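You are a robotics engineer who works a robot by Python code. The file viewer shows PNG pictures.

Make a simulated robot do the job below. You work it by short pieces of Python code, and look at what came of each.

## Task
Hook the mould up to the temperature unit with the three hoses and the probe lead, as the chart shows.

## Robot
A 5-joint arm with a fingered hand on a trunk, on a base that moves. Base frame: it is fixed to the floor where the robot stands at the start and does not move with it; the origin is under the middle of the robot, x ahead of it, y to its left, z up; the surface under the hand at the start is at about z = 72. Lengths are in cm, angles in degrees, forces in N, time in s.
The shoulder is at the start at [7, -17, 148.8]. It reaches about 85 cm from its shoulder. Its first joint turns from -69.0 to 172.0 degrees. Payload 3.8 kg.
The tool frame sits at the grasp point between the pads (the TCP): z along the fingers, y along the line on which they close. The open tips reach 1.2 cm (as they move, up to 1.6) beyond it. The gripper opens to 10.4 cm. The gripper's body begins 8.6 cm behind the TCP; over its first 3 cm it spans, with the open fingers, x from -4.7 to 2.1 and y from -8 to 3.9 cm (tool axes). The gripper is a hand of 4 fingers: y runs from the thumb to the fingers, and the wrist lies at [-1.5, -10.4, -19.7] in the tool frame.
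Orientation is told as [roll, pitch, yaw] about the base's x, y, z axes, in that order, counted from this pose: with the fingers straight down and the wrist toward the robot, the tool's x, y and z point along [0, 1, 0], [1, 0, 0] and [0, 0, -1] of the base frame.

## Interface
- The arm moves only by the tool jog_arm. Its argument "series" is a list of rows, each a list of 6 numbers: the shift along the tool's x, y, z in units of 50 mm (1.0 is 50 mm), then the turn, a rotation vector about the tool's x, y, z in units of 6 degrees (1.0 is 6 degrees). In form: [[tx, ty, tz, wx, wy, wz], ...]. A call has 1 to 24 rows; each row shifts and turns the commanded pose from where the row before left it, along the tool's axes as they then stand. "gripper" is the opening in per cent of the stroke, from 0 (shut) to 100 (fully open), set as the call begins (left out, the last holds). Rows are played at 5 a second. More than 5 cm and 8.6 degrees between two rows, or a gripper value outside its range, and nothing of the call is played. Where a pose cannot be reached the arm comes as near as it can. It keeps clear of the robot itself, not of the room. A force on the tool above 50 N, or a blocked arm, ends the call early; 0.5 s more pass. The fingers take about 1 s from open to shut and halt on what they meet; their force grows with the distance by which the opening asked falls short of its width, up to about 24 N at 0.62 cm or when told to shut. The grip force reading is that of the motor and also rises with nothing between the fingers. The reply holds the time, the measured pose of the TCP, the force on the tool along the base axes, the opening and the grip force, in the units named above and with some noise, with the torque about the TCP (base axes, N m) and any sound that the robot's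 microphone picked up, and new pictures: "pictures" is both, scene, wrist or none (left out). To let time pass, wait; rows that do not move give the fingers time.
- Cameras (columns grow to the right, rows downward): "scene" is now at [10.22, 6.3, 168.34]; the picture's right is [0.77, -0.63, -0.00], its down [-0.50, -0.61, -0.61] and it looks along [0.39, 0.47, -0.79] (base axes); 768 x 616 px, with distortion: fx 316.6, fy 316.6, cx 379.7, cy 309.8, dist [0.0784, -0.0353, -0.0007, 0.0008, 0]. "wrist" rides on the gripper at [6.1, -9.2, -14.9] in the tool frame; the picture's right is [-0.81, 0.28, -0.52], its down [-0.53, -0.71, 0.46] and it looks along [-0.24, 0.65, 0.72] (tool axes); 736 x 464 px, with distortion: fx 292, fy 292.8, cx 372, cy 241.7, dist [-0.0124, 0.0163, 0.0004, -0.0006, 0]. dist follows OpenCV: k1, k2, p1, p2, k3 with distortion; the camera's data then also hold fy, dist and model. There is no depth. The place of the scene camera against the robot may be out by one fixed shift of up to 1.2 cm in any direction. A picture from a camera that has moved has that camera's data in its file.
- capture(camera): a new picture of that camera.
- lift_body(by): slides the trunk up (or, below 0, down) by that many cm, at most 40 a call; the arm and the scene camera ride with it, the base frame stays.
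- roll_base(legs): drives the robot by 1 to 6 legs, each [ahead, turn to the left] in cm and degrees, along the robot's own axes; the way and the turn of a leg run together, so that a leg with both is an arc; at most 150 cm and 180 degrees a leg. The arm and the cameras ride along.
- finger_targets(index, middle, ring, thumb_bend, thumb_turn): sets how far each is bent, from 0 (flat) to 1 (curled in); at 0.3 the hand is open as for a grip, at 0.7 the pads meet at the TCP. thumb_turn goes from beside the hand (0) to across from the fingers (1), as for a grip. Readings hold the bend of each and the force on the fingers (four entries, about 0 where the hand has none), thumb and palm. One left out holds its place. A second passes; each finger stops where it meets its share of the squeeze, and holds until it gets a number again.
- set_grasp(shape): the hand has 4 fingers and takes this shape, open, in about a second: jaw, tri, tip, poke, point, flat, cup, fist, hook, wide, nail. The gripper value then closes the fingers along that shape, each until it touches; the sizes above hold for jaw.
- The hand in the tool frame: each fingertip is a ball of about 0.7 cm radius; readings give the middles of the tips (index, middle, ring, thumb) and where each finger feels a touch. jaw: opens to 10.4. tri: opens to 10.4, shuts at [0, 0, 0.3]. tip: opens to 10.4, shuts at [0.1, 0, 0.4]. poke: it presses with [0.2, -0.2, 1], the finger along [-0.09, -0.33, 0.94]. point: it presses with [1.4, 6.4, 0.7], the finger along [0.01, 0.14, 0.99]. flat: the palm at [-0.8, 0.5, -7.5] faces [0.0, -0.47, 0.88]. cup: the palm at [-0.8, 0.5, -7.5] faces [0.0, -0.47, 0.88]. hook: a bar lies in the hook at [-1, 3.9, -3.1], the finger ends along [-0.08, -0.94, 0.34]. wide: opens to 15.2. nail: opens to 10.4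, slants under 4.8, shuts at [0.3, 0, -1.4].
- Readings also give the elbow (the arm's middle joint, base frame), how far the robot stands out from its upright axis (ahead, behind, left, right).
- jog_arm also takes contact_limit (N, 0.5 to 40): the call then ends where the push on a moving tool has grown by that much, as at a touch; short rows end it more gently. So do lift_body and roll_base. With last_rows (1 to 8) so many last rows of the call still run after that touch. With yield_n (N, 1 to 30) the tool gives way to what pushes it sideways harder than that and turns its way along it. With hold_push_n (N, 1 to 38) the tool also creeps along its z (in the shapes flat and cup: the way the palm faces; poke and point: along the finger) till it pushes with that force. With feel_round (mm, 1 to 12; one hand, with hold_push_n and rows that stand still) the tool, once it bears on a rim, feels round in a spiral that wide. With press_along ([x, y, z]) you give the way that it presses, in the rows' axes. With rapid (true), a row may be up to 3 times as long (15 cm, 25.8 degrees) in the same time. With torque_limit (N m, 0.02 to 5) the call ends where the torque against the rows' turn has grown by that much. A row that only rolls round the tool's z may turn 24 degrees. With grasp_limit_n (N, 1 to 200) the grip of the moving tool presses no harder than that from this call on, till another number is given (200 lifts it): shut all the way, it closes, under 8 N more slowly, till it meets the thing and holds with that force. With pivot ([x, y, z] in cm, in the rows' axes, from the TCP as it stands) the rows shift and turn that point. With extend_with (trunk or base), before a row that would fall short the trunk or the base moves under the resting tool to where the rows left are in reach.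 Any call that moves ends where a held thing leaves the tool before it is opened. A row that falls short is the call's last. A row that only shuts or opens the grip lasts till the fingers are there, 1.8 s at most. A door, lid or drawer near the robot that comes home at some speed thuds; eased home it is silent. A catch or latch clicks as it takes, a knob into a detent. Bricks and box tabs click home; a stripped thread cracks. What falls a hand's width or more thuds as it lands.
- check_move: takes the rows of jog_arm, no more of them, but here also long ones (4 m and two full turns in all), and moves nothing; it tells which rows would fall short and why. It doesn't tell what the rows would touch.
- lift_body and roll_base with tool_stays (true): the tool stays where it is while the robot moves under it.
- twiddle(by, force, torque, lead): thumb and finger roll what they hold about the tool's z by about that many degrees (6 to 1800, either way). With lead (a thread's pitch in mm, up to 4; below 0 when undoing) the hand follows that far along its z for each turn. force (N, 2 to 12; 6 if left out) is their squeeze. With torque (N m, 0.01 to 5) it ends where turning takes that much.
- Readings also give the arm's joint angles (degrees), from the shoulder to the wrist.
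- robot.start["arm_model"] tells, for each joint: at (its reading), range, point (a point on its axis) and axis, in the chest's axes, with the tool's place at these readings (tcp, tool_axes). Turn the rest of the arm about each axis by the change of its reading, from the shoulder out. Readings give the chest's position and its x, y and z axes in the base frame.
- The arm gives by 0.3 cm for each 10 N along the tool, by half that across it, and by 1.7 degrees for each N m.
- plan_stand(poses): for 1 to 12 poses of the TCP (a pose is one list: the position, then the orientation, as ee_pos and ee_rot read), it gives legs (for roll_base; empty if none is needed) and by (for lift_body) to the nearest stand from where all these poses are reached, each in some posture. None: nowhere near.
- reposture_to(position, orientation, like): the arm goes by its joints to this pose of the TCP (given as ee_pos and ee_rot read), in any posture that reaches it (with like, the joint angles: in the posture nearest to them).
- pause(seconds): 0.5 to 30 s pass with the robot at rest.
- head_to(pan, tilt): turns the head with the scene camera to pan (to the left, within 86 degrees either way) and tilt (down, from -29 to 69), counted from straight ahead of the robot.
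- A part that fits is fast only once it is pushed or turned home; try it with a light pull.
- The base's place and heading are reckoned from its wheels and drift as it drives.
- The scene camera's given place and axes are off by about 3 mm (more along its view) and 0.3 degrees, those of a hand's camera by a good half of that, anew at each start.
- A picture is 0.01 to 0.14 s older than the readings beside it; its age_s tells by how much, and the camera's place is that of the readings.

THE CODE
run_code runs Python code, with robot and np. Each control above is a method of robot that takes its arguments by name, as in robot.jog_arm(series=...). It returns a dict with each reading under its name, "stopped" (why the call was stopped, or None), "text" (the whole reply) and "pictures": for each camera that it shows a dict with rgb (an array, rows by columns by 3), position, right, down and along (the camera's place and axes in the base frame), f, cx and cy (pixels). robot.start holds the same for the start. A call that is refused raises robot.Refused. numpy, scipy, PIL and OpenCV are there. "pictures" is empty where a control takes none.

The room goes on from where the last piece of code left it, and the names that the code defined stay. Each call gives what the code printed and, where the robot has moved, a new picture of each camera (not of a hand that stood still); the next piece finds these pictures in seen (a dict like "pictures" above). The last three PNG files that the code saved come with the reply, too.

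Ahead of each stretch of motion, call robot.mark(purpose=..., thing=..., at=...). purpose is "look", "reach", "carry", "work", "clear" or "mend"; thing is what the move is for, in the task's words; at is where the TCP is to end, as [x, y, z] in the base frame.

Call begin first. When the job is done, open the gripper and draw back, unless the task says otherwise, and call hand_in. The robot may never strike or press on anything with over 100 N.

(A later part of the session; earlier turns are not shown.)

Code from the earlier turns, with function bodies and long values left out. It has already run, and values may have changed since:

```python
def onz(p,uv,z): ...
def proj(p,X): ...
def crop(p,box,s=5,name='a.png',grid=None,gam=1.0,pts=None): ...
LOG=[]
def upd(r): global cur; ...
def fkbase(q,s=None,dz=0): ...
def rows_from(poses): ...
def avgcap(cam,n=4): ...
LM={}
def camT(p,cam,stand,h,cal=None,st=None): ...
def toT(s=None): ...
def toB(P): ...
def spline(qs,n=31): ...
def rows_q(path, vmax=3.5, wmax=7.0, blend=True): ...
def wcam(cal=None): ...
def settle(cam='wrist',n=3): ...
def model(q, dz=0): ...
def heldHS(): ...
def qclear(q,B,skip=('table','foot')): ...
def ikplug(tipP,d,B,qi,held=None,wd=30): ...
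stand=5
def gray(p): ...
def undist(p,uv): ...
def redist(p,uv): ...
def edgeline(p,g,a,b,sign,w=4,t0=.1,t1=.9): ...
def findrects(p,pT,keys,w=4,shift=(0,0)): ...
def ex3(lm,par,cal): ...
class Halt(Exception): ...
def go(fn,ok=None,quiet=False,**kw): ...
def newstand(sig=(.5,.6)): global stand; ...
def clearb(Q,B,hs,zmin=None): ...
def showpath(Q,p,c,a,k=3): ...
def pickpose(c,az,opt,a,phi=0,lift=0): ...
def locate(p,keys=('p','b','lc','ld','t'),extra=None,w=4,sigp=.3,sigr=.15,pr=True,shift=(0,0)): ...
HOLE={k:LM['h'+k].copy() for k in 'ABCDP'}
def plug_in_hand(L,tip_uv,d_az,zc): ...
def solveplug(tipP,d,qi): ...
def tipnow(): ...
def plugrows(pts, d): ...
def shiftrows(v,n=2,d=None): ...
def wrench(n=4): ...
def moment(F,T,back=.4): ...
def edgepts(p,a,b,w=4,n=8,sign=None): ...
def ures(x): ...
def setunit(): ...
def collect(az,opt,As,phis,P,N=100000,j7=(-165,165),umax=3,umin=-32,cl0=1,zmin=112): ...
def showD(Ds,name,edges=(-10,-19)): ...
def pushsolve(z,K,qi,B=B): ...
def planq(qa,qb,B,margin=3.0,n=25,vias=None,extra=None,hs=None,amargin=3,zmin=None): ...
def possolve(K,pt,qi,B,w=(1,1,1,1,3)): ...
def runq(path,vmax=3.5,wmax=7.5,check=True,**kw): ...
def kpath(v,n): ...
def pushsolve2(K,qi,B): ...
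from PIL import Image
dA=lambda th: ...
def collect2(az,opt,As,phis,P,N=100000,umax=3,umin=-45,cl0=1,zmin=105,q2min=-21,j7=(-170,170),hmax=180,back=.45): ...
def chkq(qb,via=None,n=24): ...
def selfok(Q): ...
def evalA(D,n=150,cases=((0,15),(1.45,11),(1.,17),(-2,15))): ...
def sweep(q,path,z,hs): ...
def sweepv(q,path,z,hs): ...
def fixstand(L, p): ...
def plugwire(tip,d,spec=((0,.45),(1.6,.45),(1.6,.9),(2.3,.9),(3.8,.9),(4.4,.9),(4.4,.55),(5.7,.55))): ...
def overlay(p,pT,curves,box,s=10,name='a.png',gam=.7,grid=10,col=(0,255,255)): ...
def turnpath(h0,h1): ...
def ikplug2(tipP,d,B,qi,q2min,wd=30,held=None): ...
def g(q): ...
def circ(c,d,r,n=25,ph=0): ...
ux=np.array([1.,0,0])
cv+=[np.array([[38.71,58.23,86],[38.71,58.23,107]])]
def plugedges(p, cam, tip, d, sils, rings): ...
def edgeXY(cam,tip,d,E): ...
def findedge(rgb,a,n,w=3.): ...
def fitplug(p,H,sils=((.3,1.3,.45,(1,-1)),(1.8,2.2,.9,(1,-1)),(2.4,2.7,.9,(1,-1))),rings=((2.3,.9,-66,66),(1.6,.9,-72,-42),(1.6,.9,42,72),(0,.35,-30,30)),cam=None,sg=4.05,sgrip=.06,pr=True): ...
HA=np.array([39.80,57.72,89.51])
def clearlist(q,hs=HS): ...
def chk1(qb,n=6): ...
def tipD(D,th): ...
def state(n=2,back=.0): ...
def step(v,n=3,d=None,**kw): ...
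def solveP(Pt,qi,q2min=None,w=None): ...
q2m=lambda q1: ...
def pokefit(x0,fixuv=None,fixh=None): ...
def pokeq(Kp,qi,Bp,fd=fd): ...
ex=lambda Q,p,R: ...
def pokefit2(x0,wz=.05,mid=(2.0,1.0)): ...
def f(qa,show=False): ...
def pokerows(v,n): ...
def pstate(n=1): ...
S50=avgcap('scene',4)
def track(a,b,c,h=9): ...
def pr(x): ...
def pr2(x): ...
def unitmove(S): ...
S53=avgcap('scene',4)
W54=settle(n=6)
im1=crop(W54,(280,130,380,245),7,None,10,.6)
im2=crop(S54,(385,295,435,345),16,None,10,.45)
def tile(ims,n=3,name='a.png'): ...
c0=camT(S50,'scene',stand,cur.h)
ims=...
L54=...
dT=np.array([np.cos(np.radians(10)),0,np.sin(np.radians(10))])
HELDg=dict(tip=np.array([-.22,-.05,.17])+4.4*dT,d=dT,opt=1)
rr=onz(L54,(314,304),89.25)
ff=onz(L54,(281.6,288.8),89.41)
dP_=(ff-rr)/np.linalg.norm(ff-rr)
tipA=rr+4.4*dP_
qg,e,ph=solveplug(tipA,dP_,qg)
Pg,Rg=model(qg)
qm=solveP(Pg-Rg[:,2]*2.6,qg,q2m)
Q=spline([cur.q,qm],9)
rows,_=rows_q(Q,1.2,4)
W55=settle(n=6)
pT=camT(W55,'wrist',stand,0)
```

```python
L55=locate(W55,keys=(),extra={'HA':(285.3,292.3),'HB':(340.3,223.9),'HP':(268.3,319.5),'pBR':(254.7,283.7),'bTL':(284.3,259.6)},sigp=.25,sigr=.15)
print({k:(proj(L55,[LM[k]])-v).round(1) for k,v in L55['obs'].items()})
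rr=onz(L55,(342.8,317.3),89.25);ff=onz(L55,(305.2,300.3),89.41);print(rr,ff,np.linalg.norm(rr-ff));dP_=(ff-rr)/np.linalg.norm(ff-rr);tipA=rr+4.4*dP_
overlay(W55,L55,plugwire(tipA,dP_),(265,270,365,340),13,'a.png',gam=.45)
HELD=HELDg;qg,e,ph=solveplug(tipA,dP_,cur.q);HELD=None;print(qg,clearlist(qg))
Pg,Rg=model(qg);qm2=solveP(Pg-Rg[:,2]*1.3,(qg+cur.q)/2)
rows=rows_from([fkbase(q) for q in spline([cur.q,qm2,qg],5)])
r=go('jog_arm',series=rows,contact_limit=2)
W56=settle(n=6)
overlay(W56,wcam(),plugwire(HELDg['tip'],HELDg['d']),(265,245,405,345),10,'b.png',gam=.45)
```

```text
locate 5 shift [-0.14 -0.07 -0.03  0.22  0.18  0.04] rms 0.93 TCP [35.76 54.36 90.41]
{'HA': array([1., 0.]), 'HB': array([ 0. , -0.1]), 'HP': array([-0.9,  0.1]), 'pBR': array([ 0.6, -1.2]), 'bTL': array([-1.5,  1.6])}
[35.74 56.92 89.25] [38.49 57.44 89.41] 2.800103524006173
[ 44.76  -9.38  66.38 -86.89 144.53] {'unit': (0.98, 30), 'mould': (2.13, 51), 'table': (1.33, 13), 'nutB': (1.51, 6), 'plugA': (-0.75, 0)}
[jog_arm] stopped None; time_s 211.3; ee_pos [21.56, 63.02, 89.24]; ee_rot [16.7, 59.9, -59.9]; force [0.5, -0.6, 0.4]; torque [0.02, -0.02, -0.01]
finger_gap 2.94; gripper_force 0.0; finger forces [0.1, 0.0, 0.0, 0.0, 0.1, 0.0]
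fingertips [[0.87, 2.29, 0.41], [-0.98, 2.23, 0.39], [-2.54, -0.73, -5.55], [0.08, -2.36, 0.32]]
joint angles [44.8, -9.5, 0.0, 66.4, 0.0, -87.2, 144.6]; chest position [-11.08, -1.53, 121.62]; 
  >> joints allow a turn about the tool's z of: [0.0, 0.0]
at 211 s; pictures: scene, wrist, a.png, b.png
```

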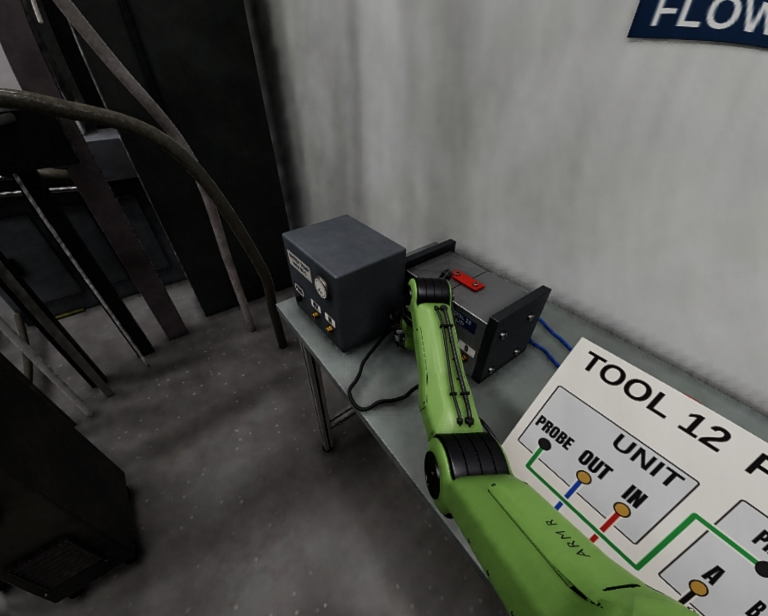

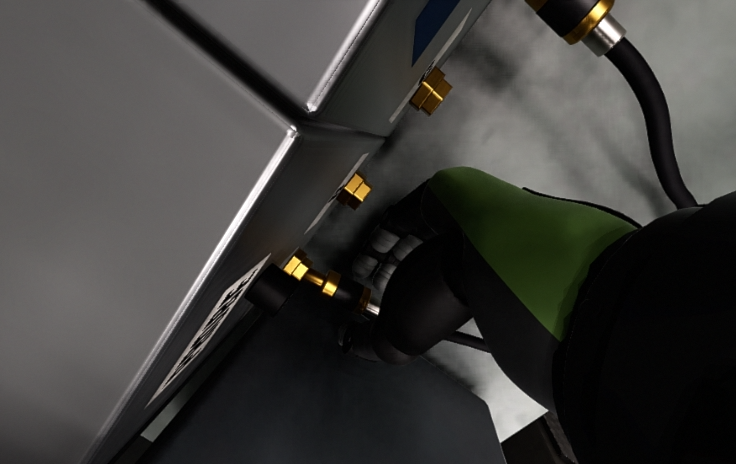

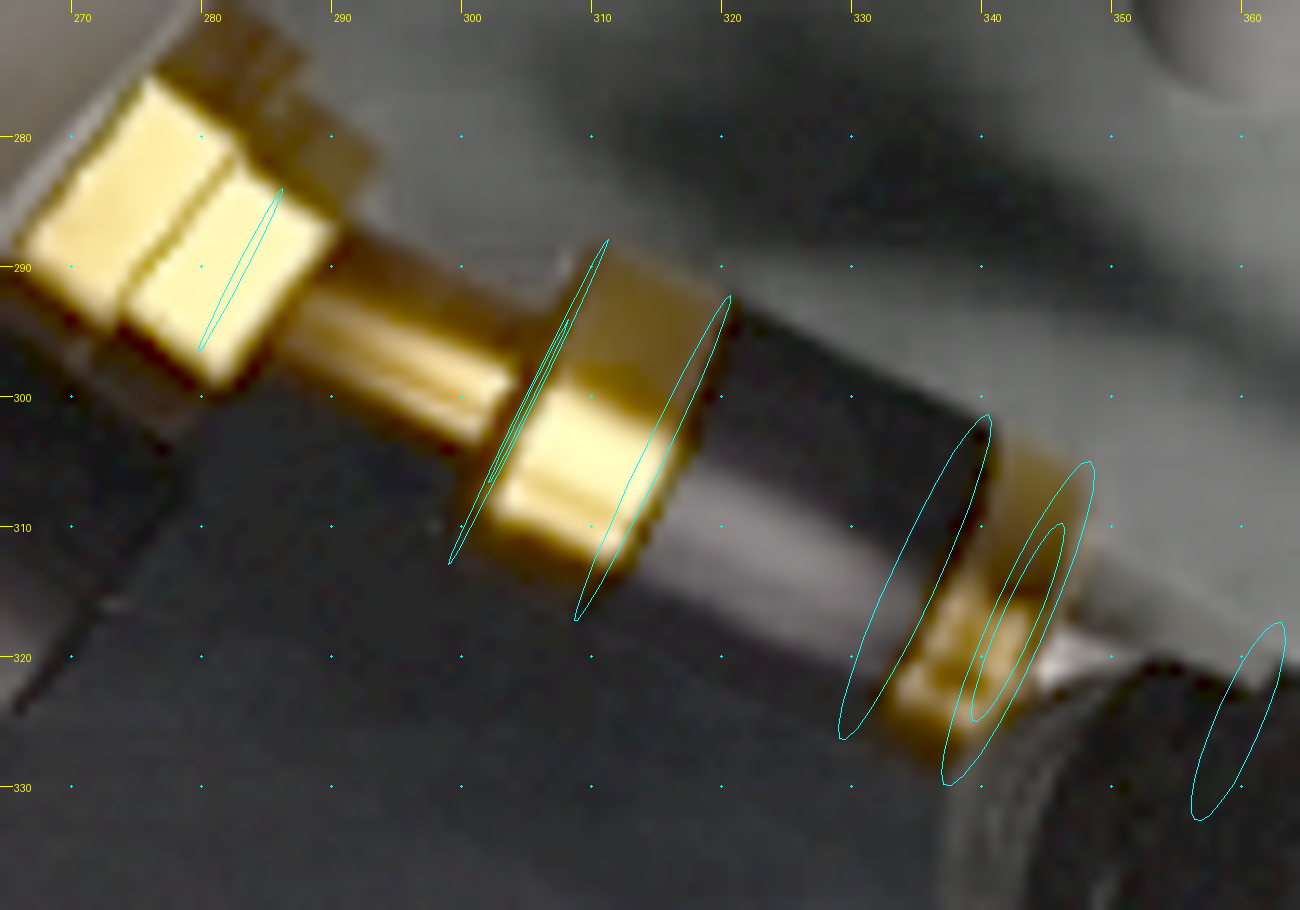

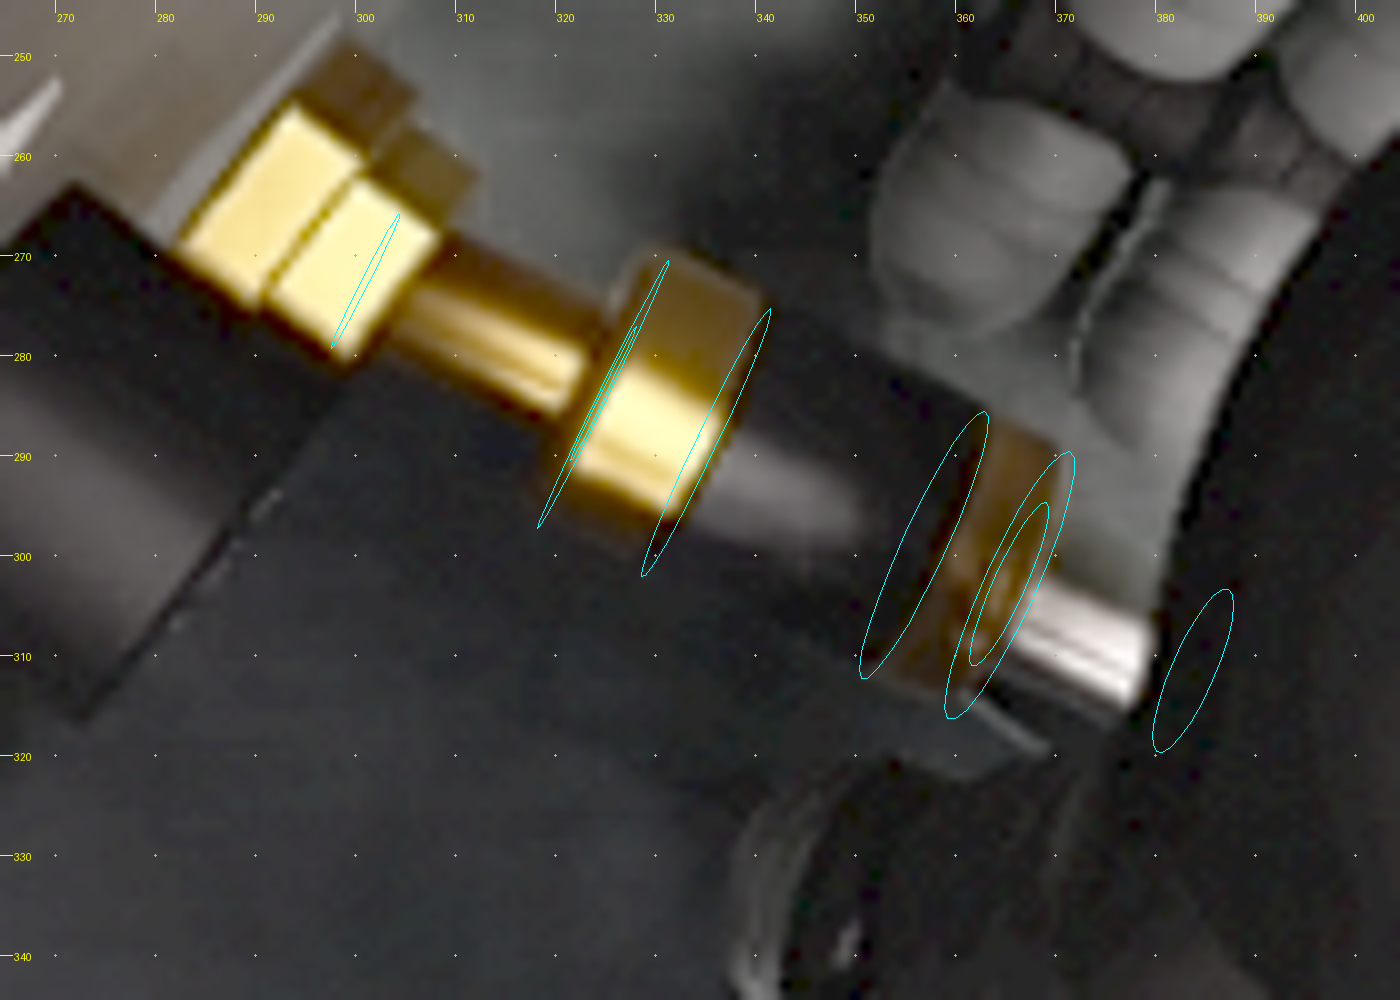

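```python
r=go('jog_arm',series=[[0]*6]*2,gripper=0,grasp_limit_n=8)
r=go('pause',seconds=.5)
W57=settle(n=6)
overlay(W57,wcam(),plugwire(HELDg['tip'],HELDg['d']),(265,245,405,345),10,'b.png',gam=.45)
```

```text
[jog_arm] stopped None; time_s 213.0; ee_pos [21.56, 62.98, 89.24]; ee_rot [16.7, 59.9, -59.9]; force [-0.1, 0.0, -0.6]; torque [0.03, -0.02, 0.04]
finger_gap 1.12; gripper_force 8.0; finger forces [4.5, 3.7, 0.1, 0.1, 7.7, 0.0]
fingertips [[0.83, 1.47, 0.42], [-0.75, 1.17, 0.31], [-2.49, -0.67, -6.04], [-0.07, -1.31, 0.32]]
joint angles [44.8, -9.4, 0.0, 66.5, 0.0, -87.2, 144.6]; chest position [-11.09, -1.55, 121.62]; 
  >> mean force: [-0.38, -0.44, -0.1]
  >> touch: [[0.93, 0.84, 0.52], [-0.83, 0.62, 0.27], -, [-0.06, -0.92, 0.39]]
  >> joints allow a turn about the tool's z of: [0.0, 0.0]
[pause] stopped None; time_s 213.5; ee_pos [21.56, 62.98, 89.24]; ee_rot [16.7, 59.9, -59.9]; force [-1.2, -0.8, -0.2]; torque [-0.05, 0.03, 0.01]
finger_gap 1.12; gripper_force 7.2; finger forces [4.5, 3.5, 0.0, 0.1, 7.8, 0.0]
fingertips [[0.83, 1.47, 0.42], [-0.75, 1.17, 0.31], [-2.5, -0.64, -6.43], [-0.07, -1.31, 0.32]]
joint angles [44.8, -9.4, 0.0, 66.5, 0.0, -87.2, 144.6]; chest position [-11.09, -1.55, 121.62]; 
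  >> mean force: [-0.67, -0.6, -0.26]
  >> touch: [[0.88, 0.91, 0.47], [-0.91, 0.58, 0.23], -, [-0.02, -0.92, 0.4]]
at 214 s; pictures: scene, wrist, b.png
```

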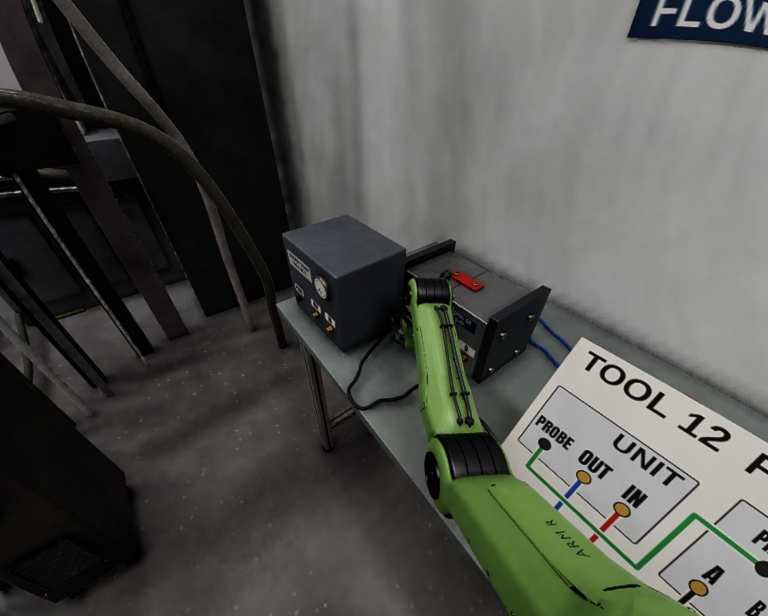

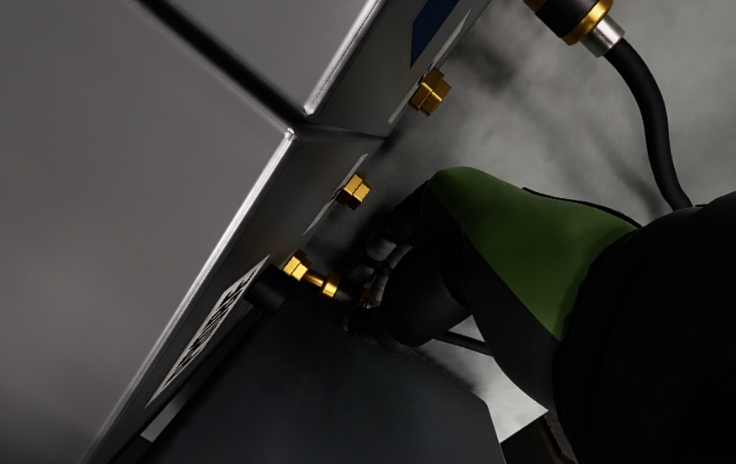

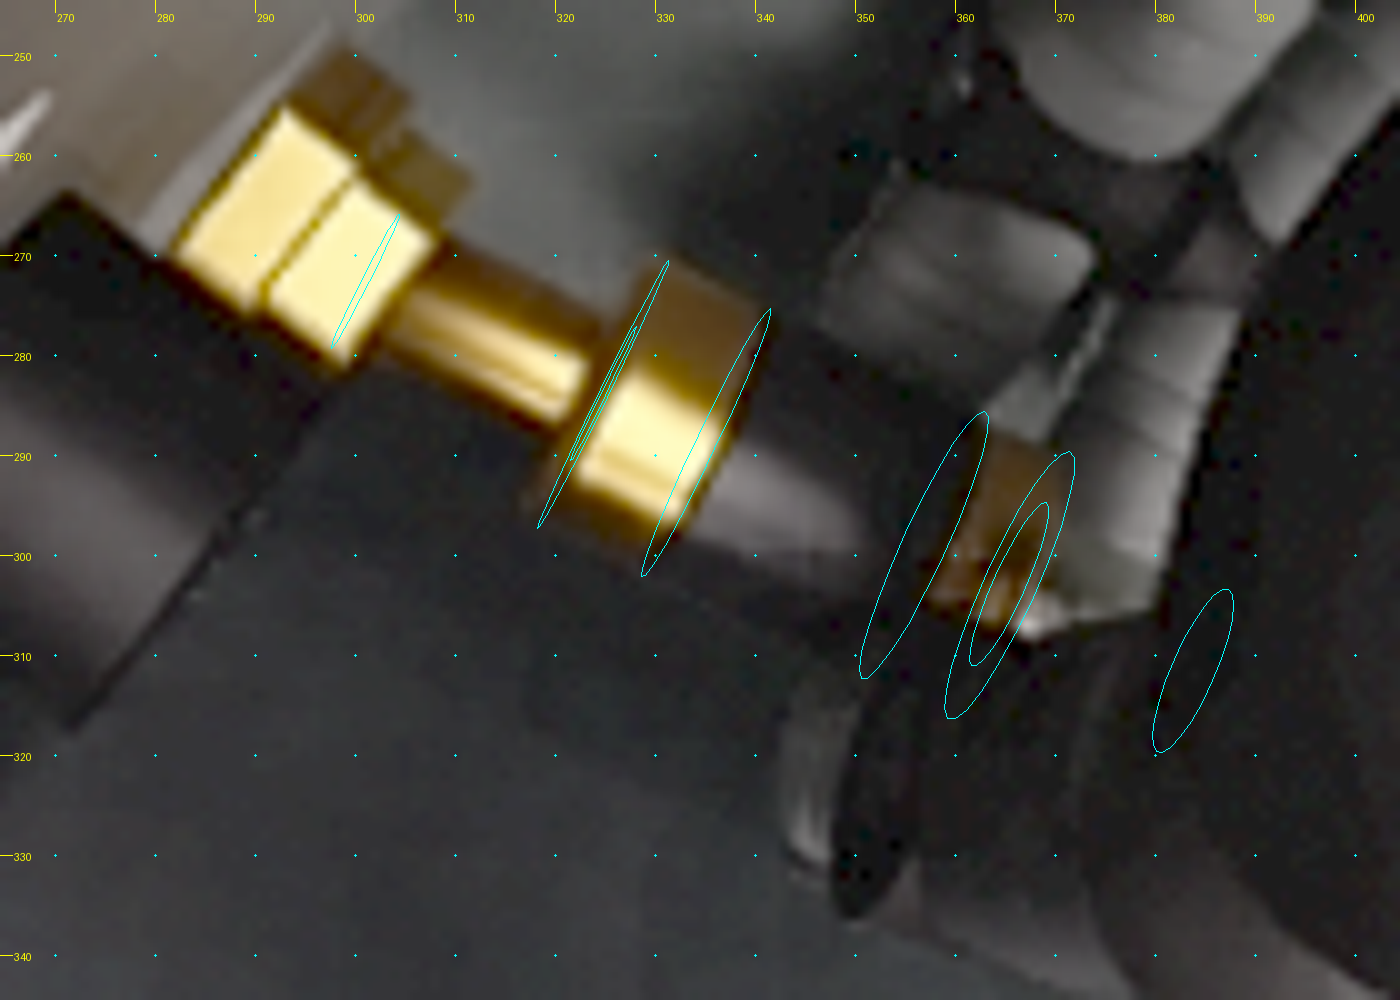

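```python
HELD=dict(tip=np.array([4.11,-.05,.93]),d=np.array([4.35,-.04,.65])/np.linalg.norm([4.35,-.04,.65]),opt=1)
im1=crop(W57,(320,160,400,230),8,None,10,.6);im2=crop(W57,(395,55,475,125),8,None,10,.6);tile([im1,im2],2)
pT=camT(W57,'wrist',stand,0);print(proj(pT,[LM[k] for k in('HA','HB','HC','HP','pBR','tTL','tBL')]))
```

```text
[[302.96 277.18]
 [362.1  201.51]
 [436.37 106.31]
 [282.98 303.7 ]
 [268.58 257.62]
 [404.81  32.47]
 [404.51  75.09]]
at 214 s; pictures: a.png
```

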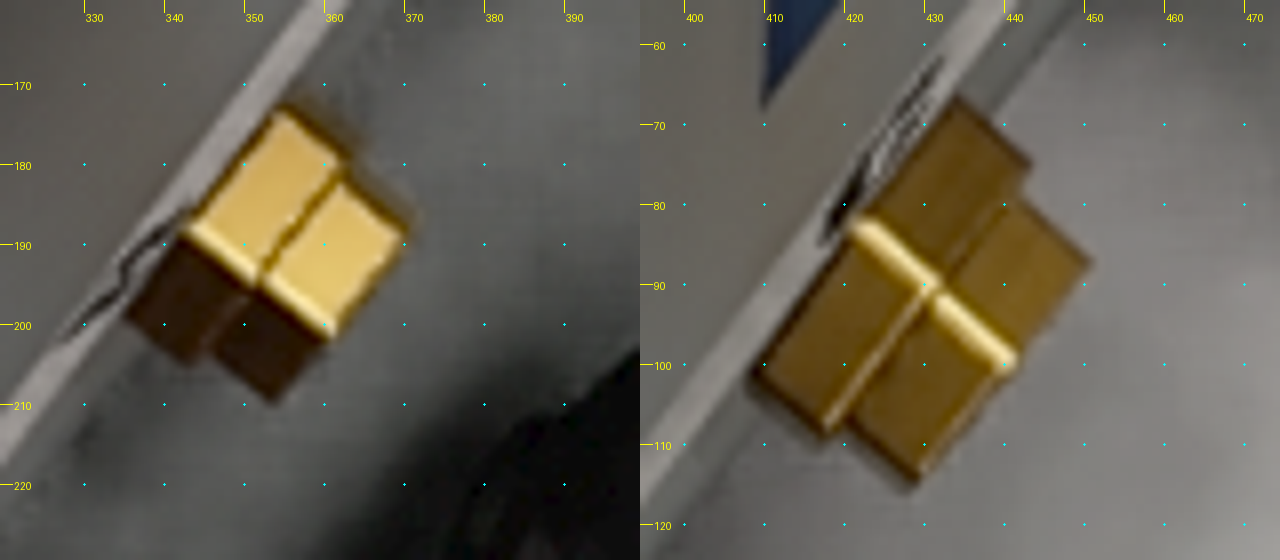

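```python
L57=locate(W57,keys=(),extra={'HB':(362.8,198.2),'HC':(439.8,102),'HP':(284.5,300),'pBR':(269.7,253),'tBL':(409.7,68.5)},sigp=.25,sigr=.2)
print({k:(proj(L57,[LM[k]])-v).round(1) for k,v in L57['obs'].items()})
t,d=tipnow();print(t,np.degrees([np.arctan2(d[1],d[0]),np.arcsin(d[2])]))
robot.mark(purpose='work',thing='black hose plug into port A',at=toB(HA-ux*2.5).round(1).tolist())
qs=[cur.q];dend=dA(1.0)
for k in (1,2,3,4):
    dk=d+(dend-d)*k/4;dk/=np.linalg.norm(dk);q,e,ph=solveplug(t+[.05*k/4,0,0],dk,qs[-1]);qs.append(q)
print(qs[-1],ph,clearlist(qs[-1]))
r=upd(robot.jog_arm(series=rows_from([fkbase(q) for q in qs]),contact_limit=8));print(r['stopped'])
Pref,Rref=toT();SOCK=tipnow()[0]+[.1,0,0];F,M=state(1)
W58=settle(n=4);overlay(W58,wcam(),plugwire(HELD['tip'],HELD['d']),(265,245,405,345),10,'b.png',gam=.45)
```

```text
locate 5 shift [ 0.02  0.12 -0.06  0.37  0.14  0.44] rms 0.38 TCP [35.88 56.73 89.34]
{'HB': array([ 0.9, -0.1]), 'HC': array([-0.2,  0.3]), 'HP': array([-0.4,  0. ]), 'pBR': array([0.5, 0.1]), 'tBL': array([-0.1, -0.2])}
[39.97 57.75 89.52] [10.15  4.38]
[ 45.3  -10.31  65.59 -85.96 155.33] 62.8001476243304 {'unit': (0.35, 30), 'mould': (1.83, 51), 'table': (1.62, 13), 'plugA': (-0.98, 0)}
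None
F [-1.1 -0.4 -0.8] M [-0.02 -0.04 -0.03] dTCP [-0.    0.02  0.01] rot [ 0.1 -0.   0. ] 
   tips [[0.83, 1.47, 0.42], [-0.75, 1.17, 0.31], [-0.07, -1.31, 0.32]] ff [5.2 3.6 0.  0.  7.8 0. ] touch [[0.89, 0.83, 0.53], [-0.77, 0.65, 0.22], None, [0.0, -0.85, 0.3]]
at 215 s; pictures: scene, wrist, b.png
```

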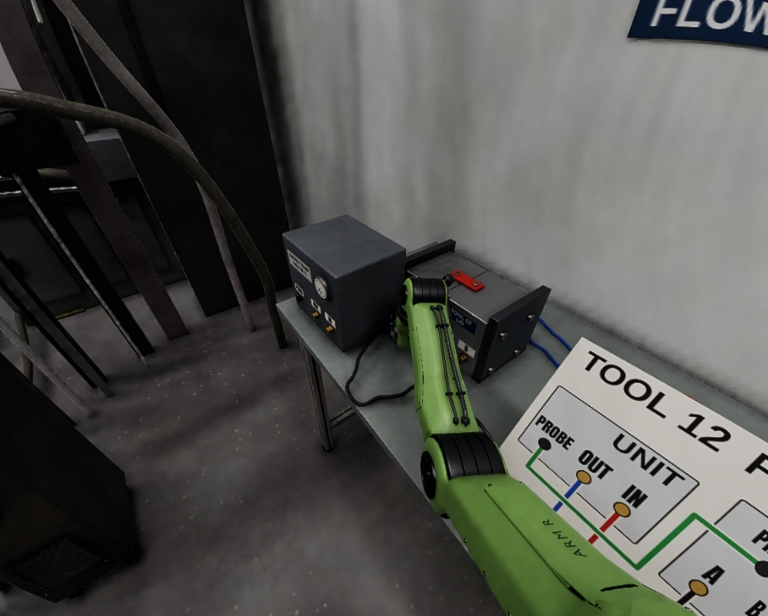

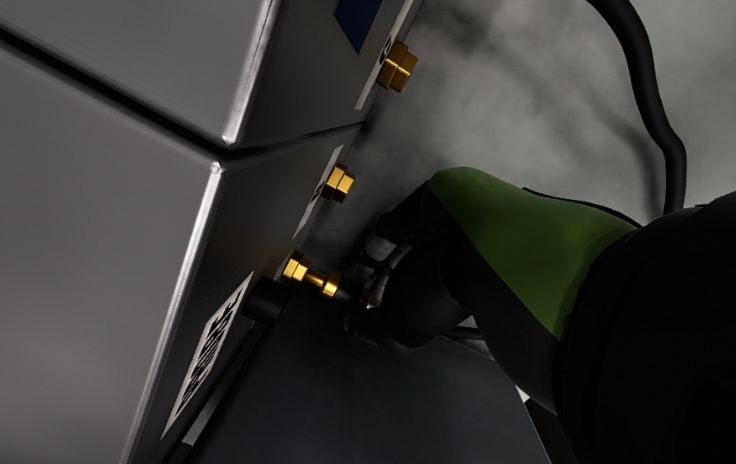

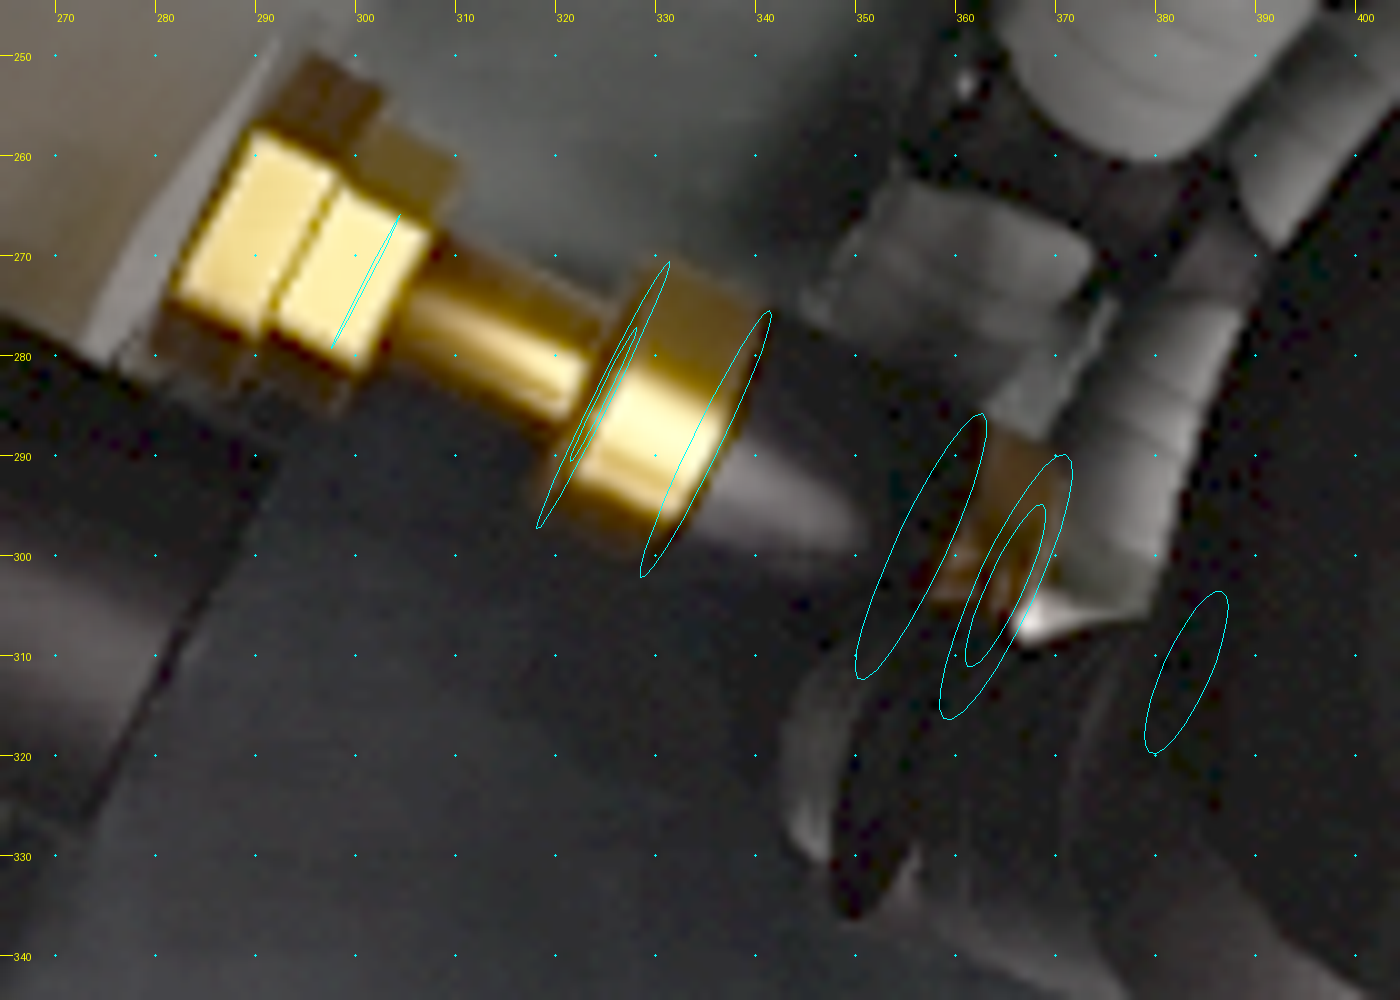

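```python
def step(v,n=3,d=None,ns=1,**kw):
    rows=shiftrows(v,n,d);r=upd(robot.jog_arm(series=rows,**kw))
    if r['stopped']: print('STOP',r['stopped'])
    for l in r['text'].split('\n'):
        if 'sound' in l or 'click' in l or 'heard' in l: print('  >>',l)
    return state(ns)
ims=[]
F,M=step(ux*.55,gripper=0,grasp_limit_n=14);ims.append(crop(avgcap('wrist',3),(280,245,390,330),7,None,10,.45))
F,M=step(ux*.55);ims.append(crop(avgcap('wrist',3),(280,245,390,330),7,None,10,.45));tile(ims,2)
```

```text
F [-5.8 -0.8 -1. ] M [ 0.02  0.01 -0.04] dTCP [ 0.24 -0.01 -0.11] rot [-1.2  0.2  0.2] 
   tips [[0.84, 1.44, 0.44], [-0.75, 1.17, 0.31], [-0.15, -1.29, 0.37]] ff [ 7.2  7.1  0.1  0.  12.7  0. ] touch [[0.81, 0.91, 0.47], [-0.83, 0.57, 0.37], None, [-0.13, -0.78, 0.26]]
F [-7.8 -1.7 -0.9] M [-0.   -0.01  0.  ] dTCP [ 0.68  0.1  -0.05] rot [-2.2  0.3  0.2] 
   tips [[0.84, 1.44, 0.44], [-0.75, 1.17, 0.31], [-0.2, -1.34, 0.29]] ff [ 7.4  7.8  0.1  0.1 12.9  0.1] touch [[0.78, 0.94, 0.49], [-0.74, 0.67, 0.42], None, [-0.24, -0.83, 0.29]]
at 218 s; pictures: scene, wrist, a.png
```

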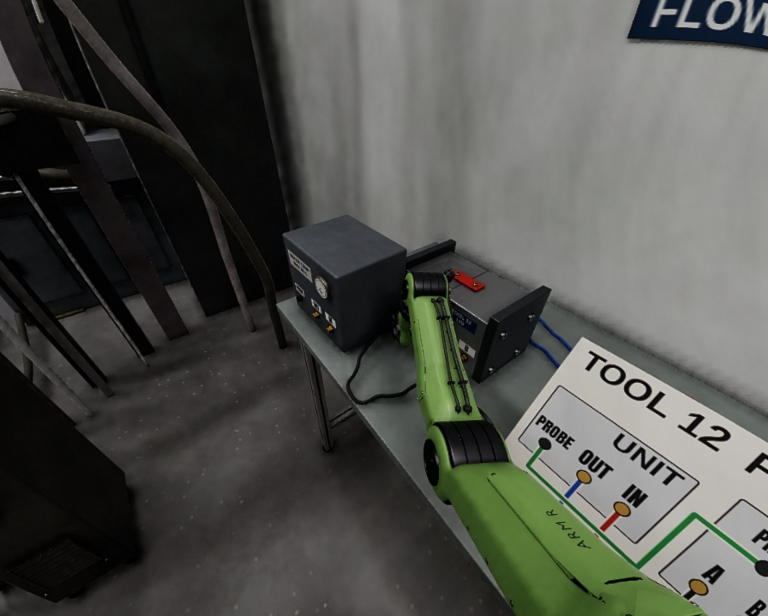

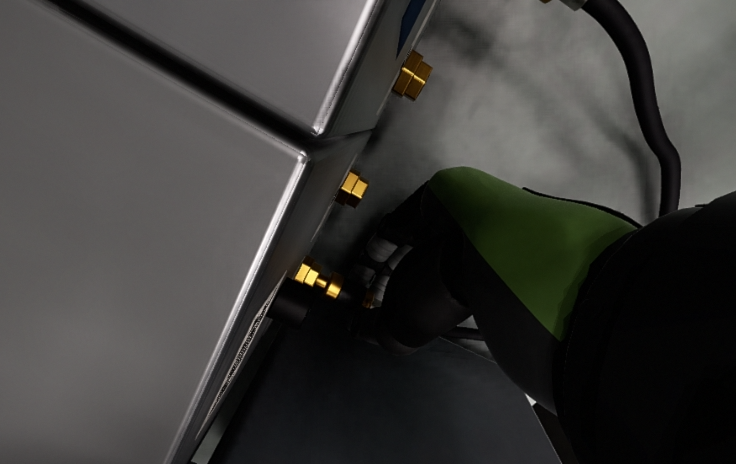

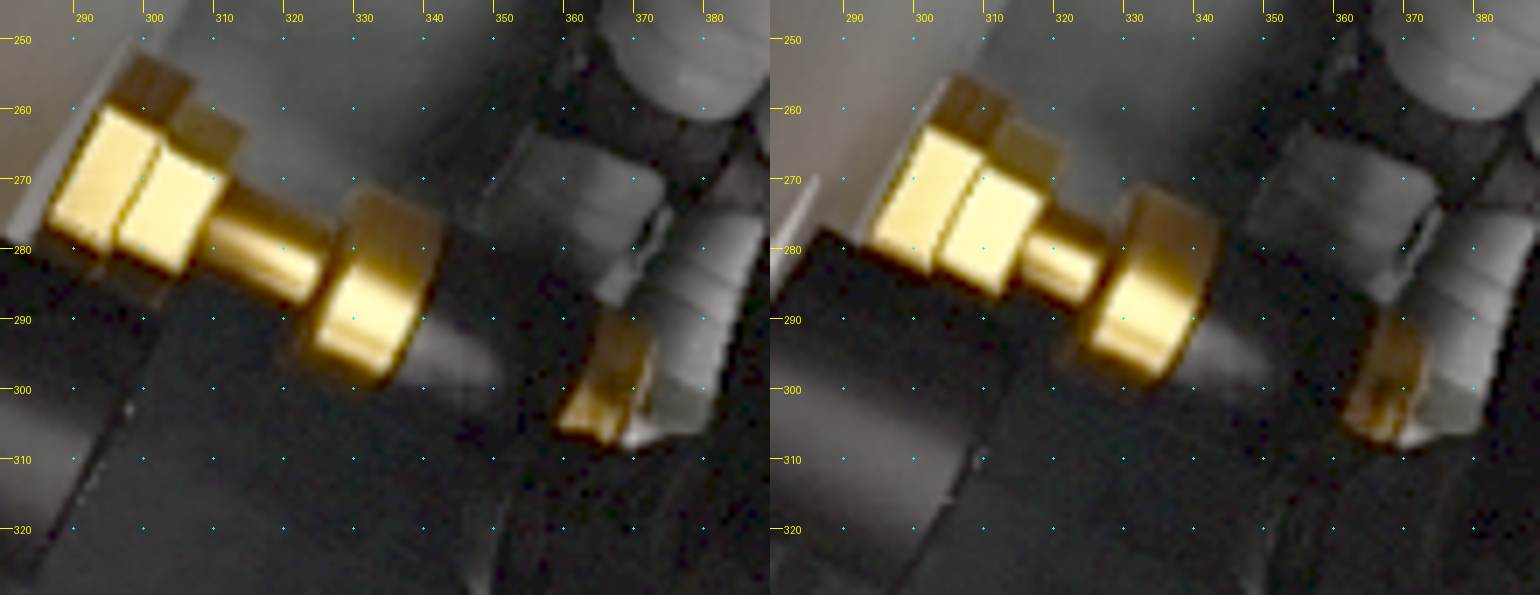

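```python
ims=[]
F,M=step(ux*.6);ims.append(crop(avgcap('wrist',3),(290,245,400,330),7,None,10,.45))
if abs(M).max()<.08 and F[0]>-22:
    F,M=step(ux*.55);ims.append(crop(avgcap('wrist',3),(290,245,400,330),7,None,10,.45))
tile(ims,2)
```

```text
F [-15.2  -2.1  -0.2] M [0.01 0.09 0.06] dTCP [ 0.98  0.12 -0.13] rot [-3.3  0.2  0.4] 
   tips [[0.85, 1.25, 0.4], [-0.75, 1.17, 0.31], [-0.28, -1.27, 0.28]] ff [ 7.8 10.3  0.   0.  14.5  0. ] touch [[0.76, 0.87, 0.32], [-0.68, 0.81, 0.41], None, [-0.26, -0.79, 0.31]]
at 220 s; pictures: scene, wrist, a.png
```

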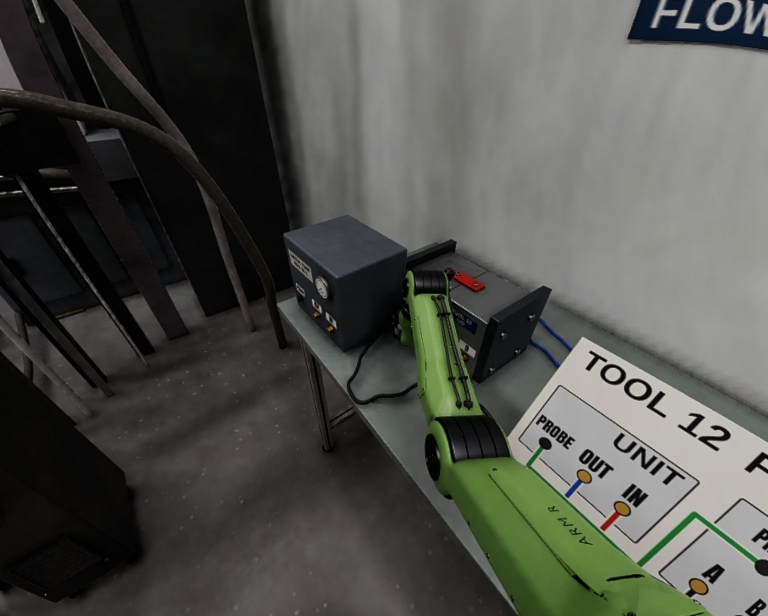

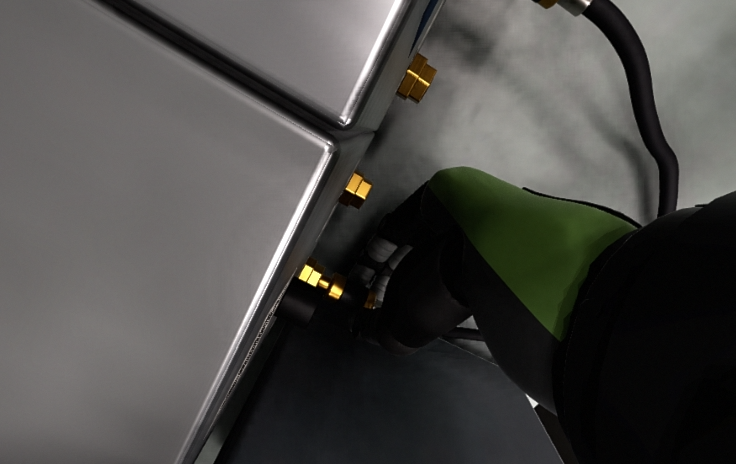

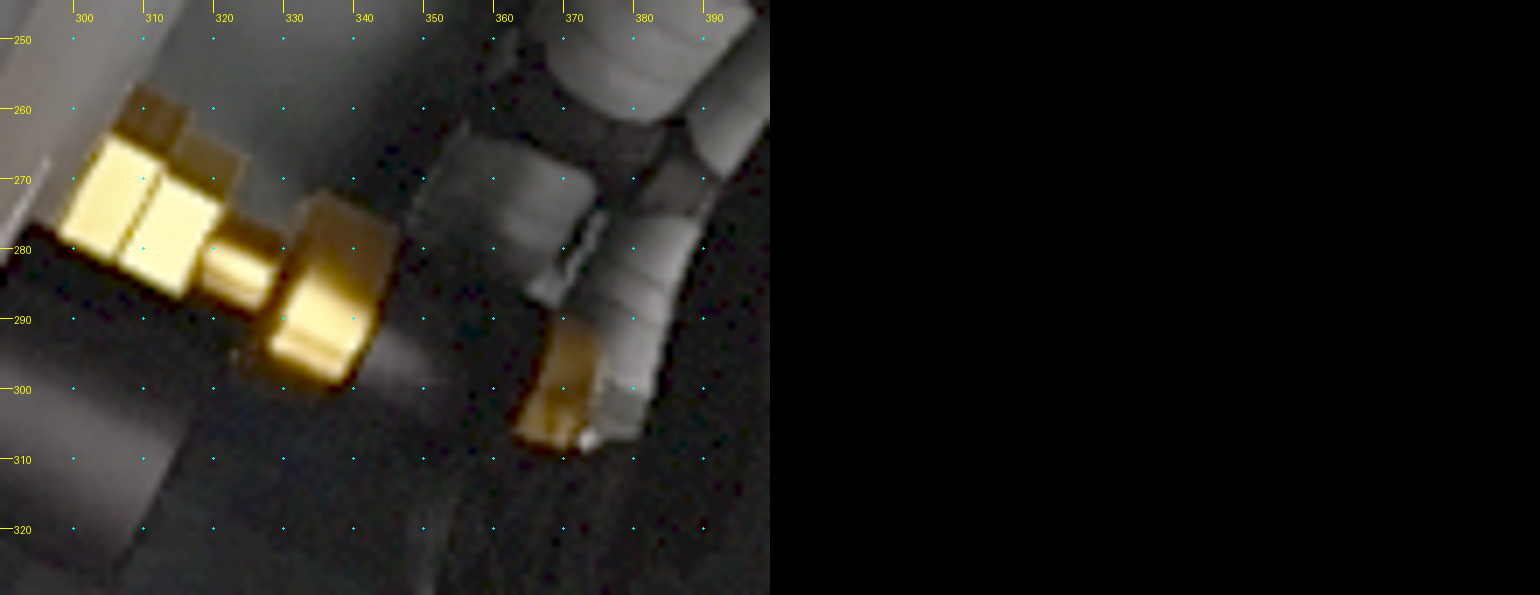

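```python
ims=[]
F,M=step([.3,-.03,.2]);ims.append(crop(avgcap('wrist',3),(290,245,400,330),7,None,10,.45))
if abs(M).max()<.09 and F[0]>-24:
    F,M=step([.35,-1.2*M[2],.05+1.2*M[1]]);ims.append(crop(avgcap('wrist',3),(290,245,400,330),7,None,10,.45))
tile(ims,2)
```

```text
F [-15.5  -1.4  -1.3] M [0.02 0.02 0.01] dTCP [1.06 0.09 0.04] rot [-3.9  0.5 -0. ] 
   tips [[0.74, 1.43, 0.41], [-0.96, 1.1, 0.46], [-0.2, -1.35, 0.34]] ff [ 8.8  9.4  0.   0.  13.8  0.1] touch [[0.77, 0.93, 0.51], [-0.79, 0.72, 0.45], None, [-0.19, -0.78, 0.35]]
  >> heard: snap
F [-13.8  -3.1  -2.3] M [-0.02  0.05  0.05] dTCP [1.54 0.03 0.  ] rot [-4.7  0.5 -0.1] 
   tips [[0.74, 1.43, 0.41], [-0.96, 1.1, 0.46], [-0.27, -1.29, 0.31]] ff [ 8.8 11.9  0.   0.  13.1  0. ] touch [[0.78, 1.01, 0.53], [-0.73, 0.77, 0.43], None, [-0.26, -0.75, 0.23]]
at 223 s; pictures: scene, wrist, a.png
```

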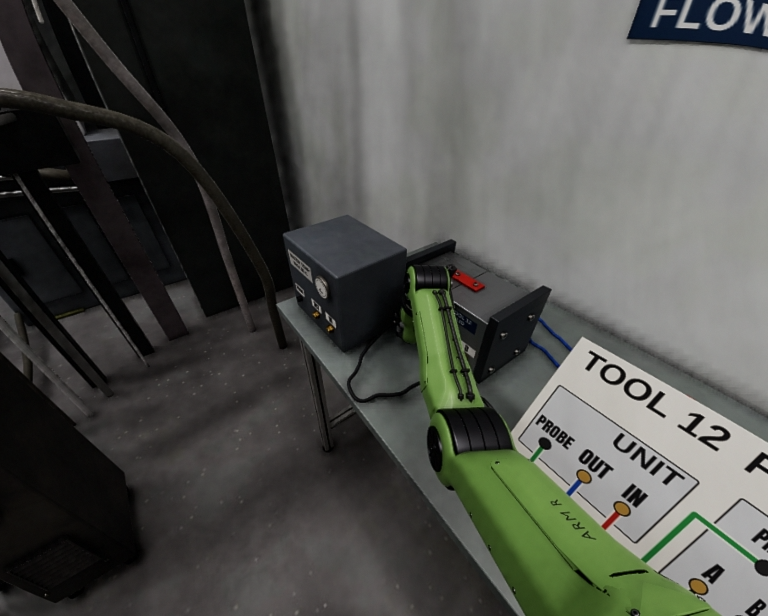

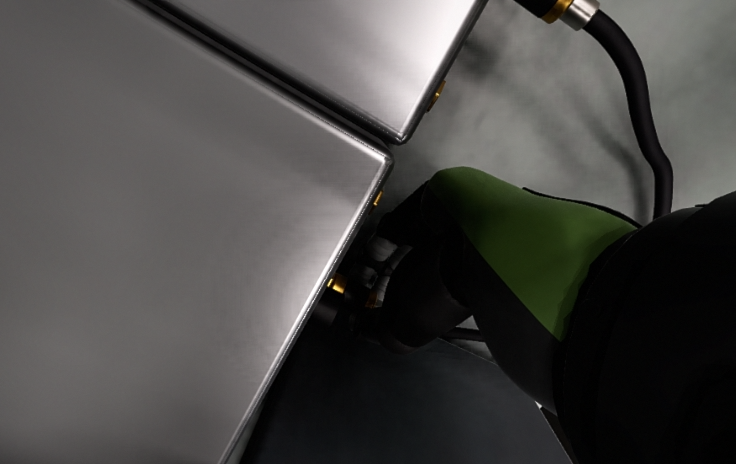

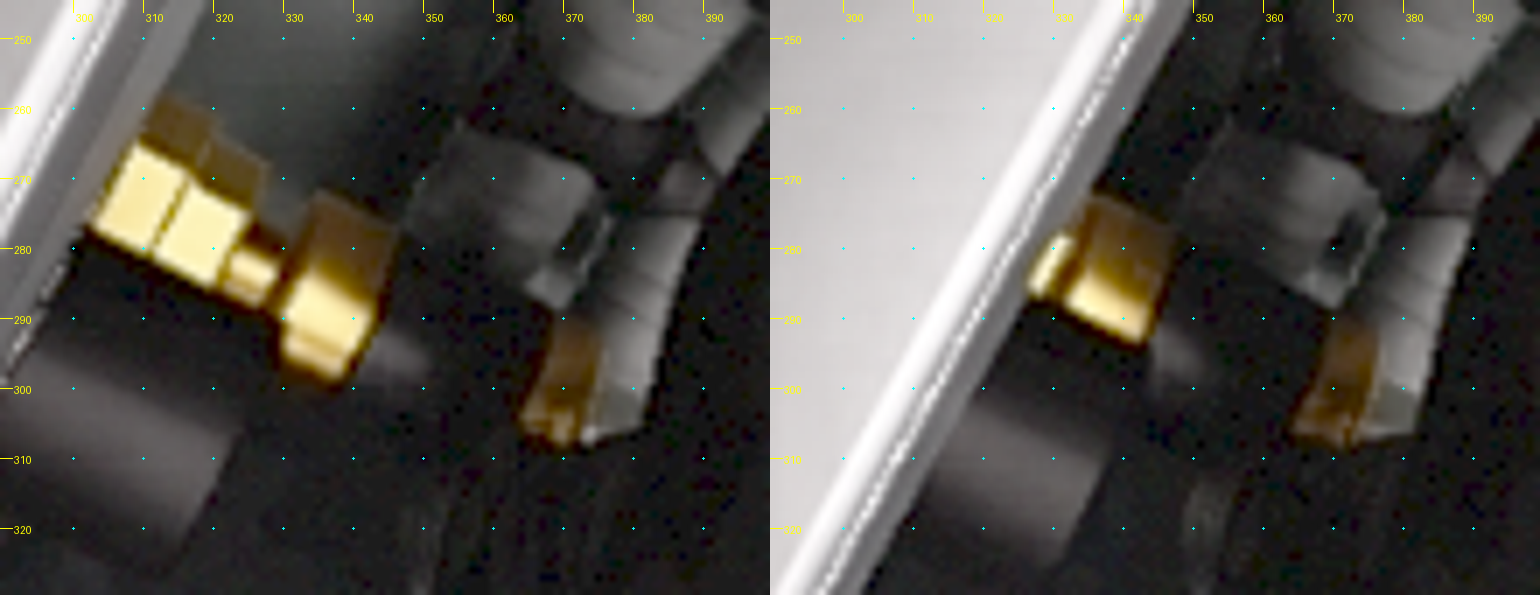

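```python
print([(s_.r['time_s'],s_.r['heard']) for s_ in LOG if 'heard' in s_.r])
F,M=step([-1.15,-.05,-.1],n=4)
W59=avgcap('wrist',4);crop(W59,(280,245,400,335),11,'a.png',10,.45)
```

```text
[(89.0, 'snap'), (222.0, 'snap')]
F [ 2.6 -1.1 -1.6] M [-0.02 -0.03  0.02] dTCP [1.36 0.07 0.27] rot [-2.3  0.2 -0.2] 
   tips [[0.93, 1.42, 0.42], [-0.96, 1.1, 0.46], [-0.07, -1.32, 0.34]] ff [ 8.3  6.4  0.   0.  12.4  0. ] touch [[0.95, 1.06, 0.49], [-0.85, 0.71, 0.37], None, [-0.1, -0.89, 0.3]]
at 224 s; pictures: scene, wrist, a.png
```

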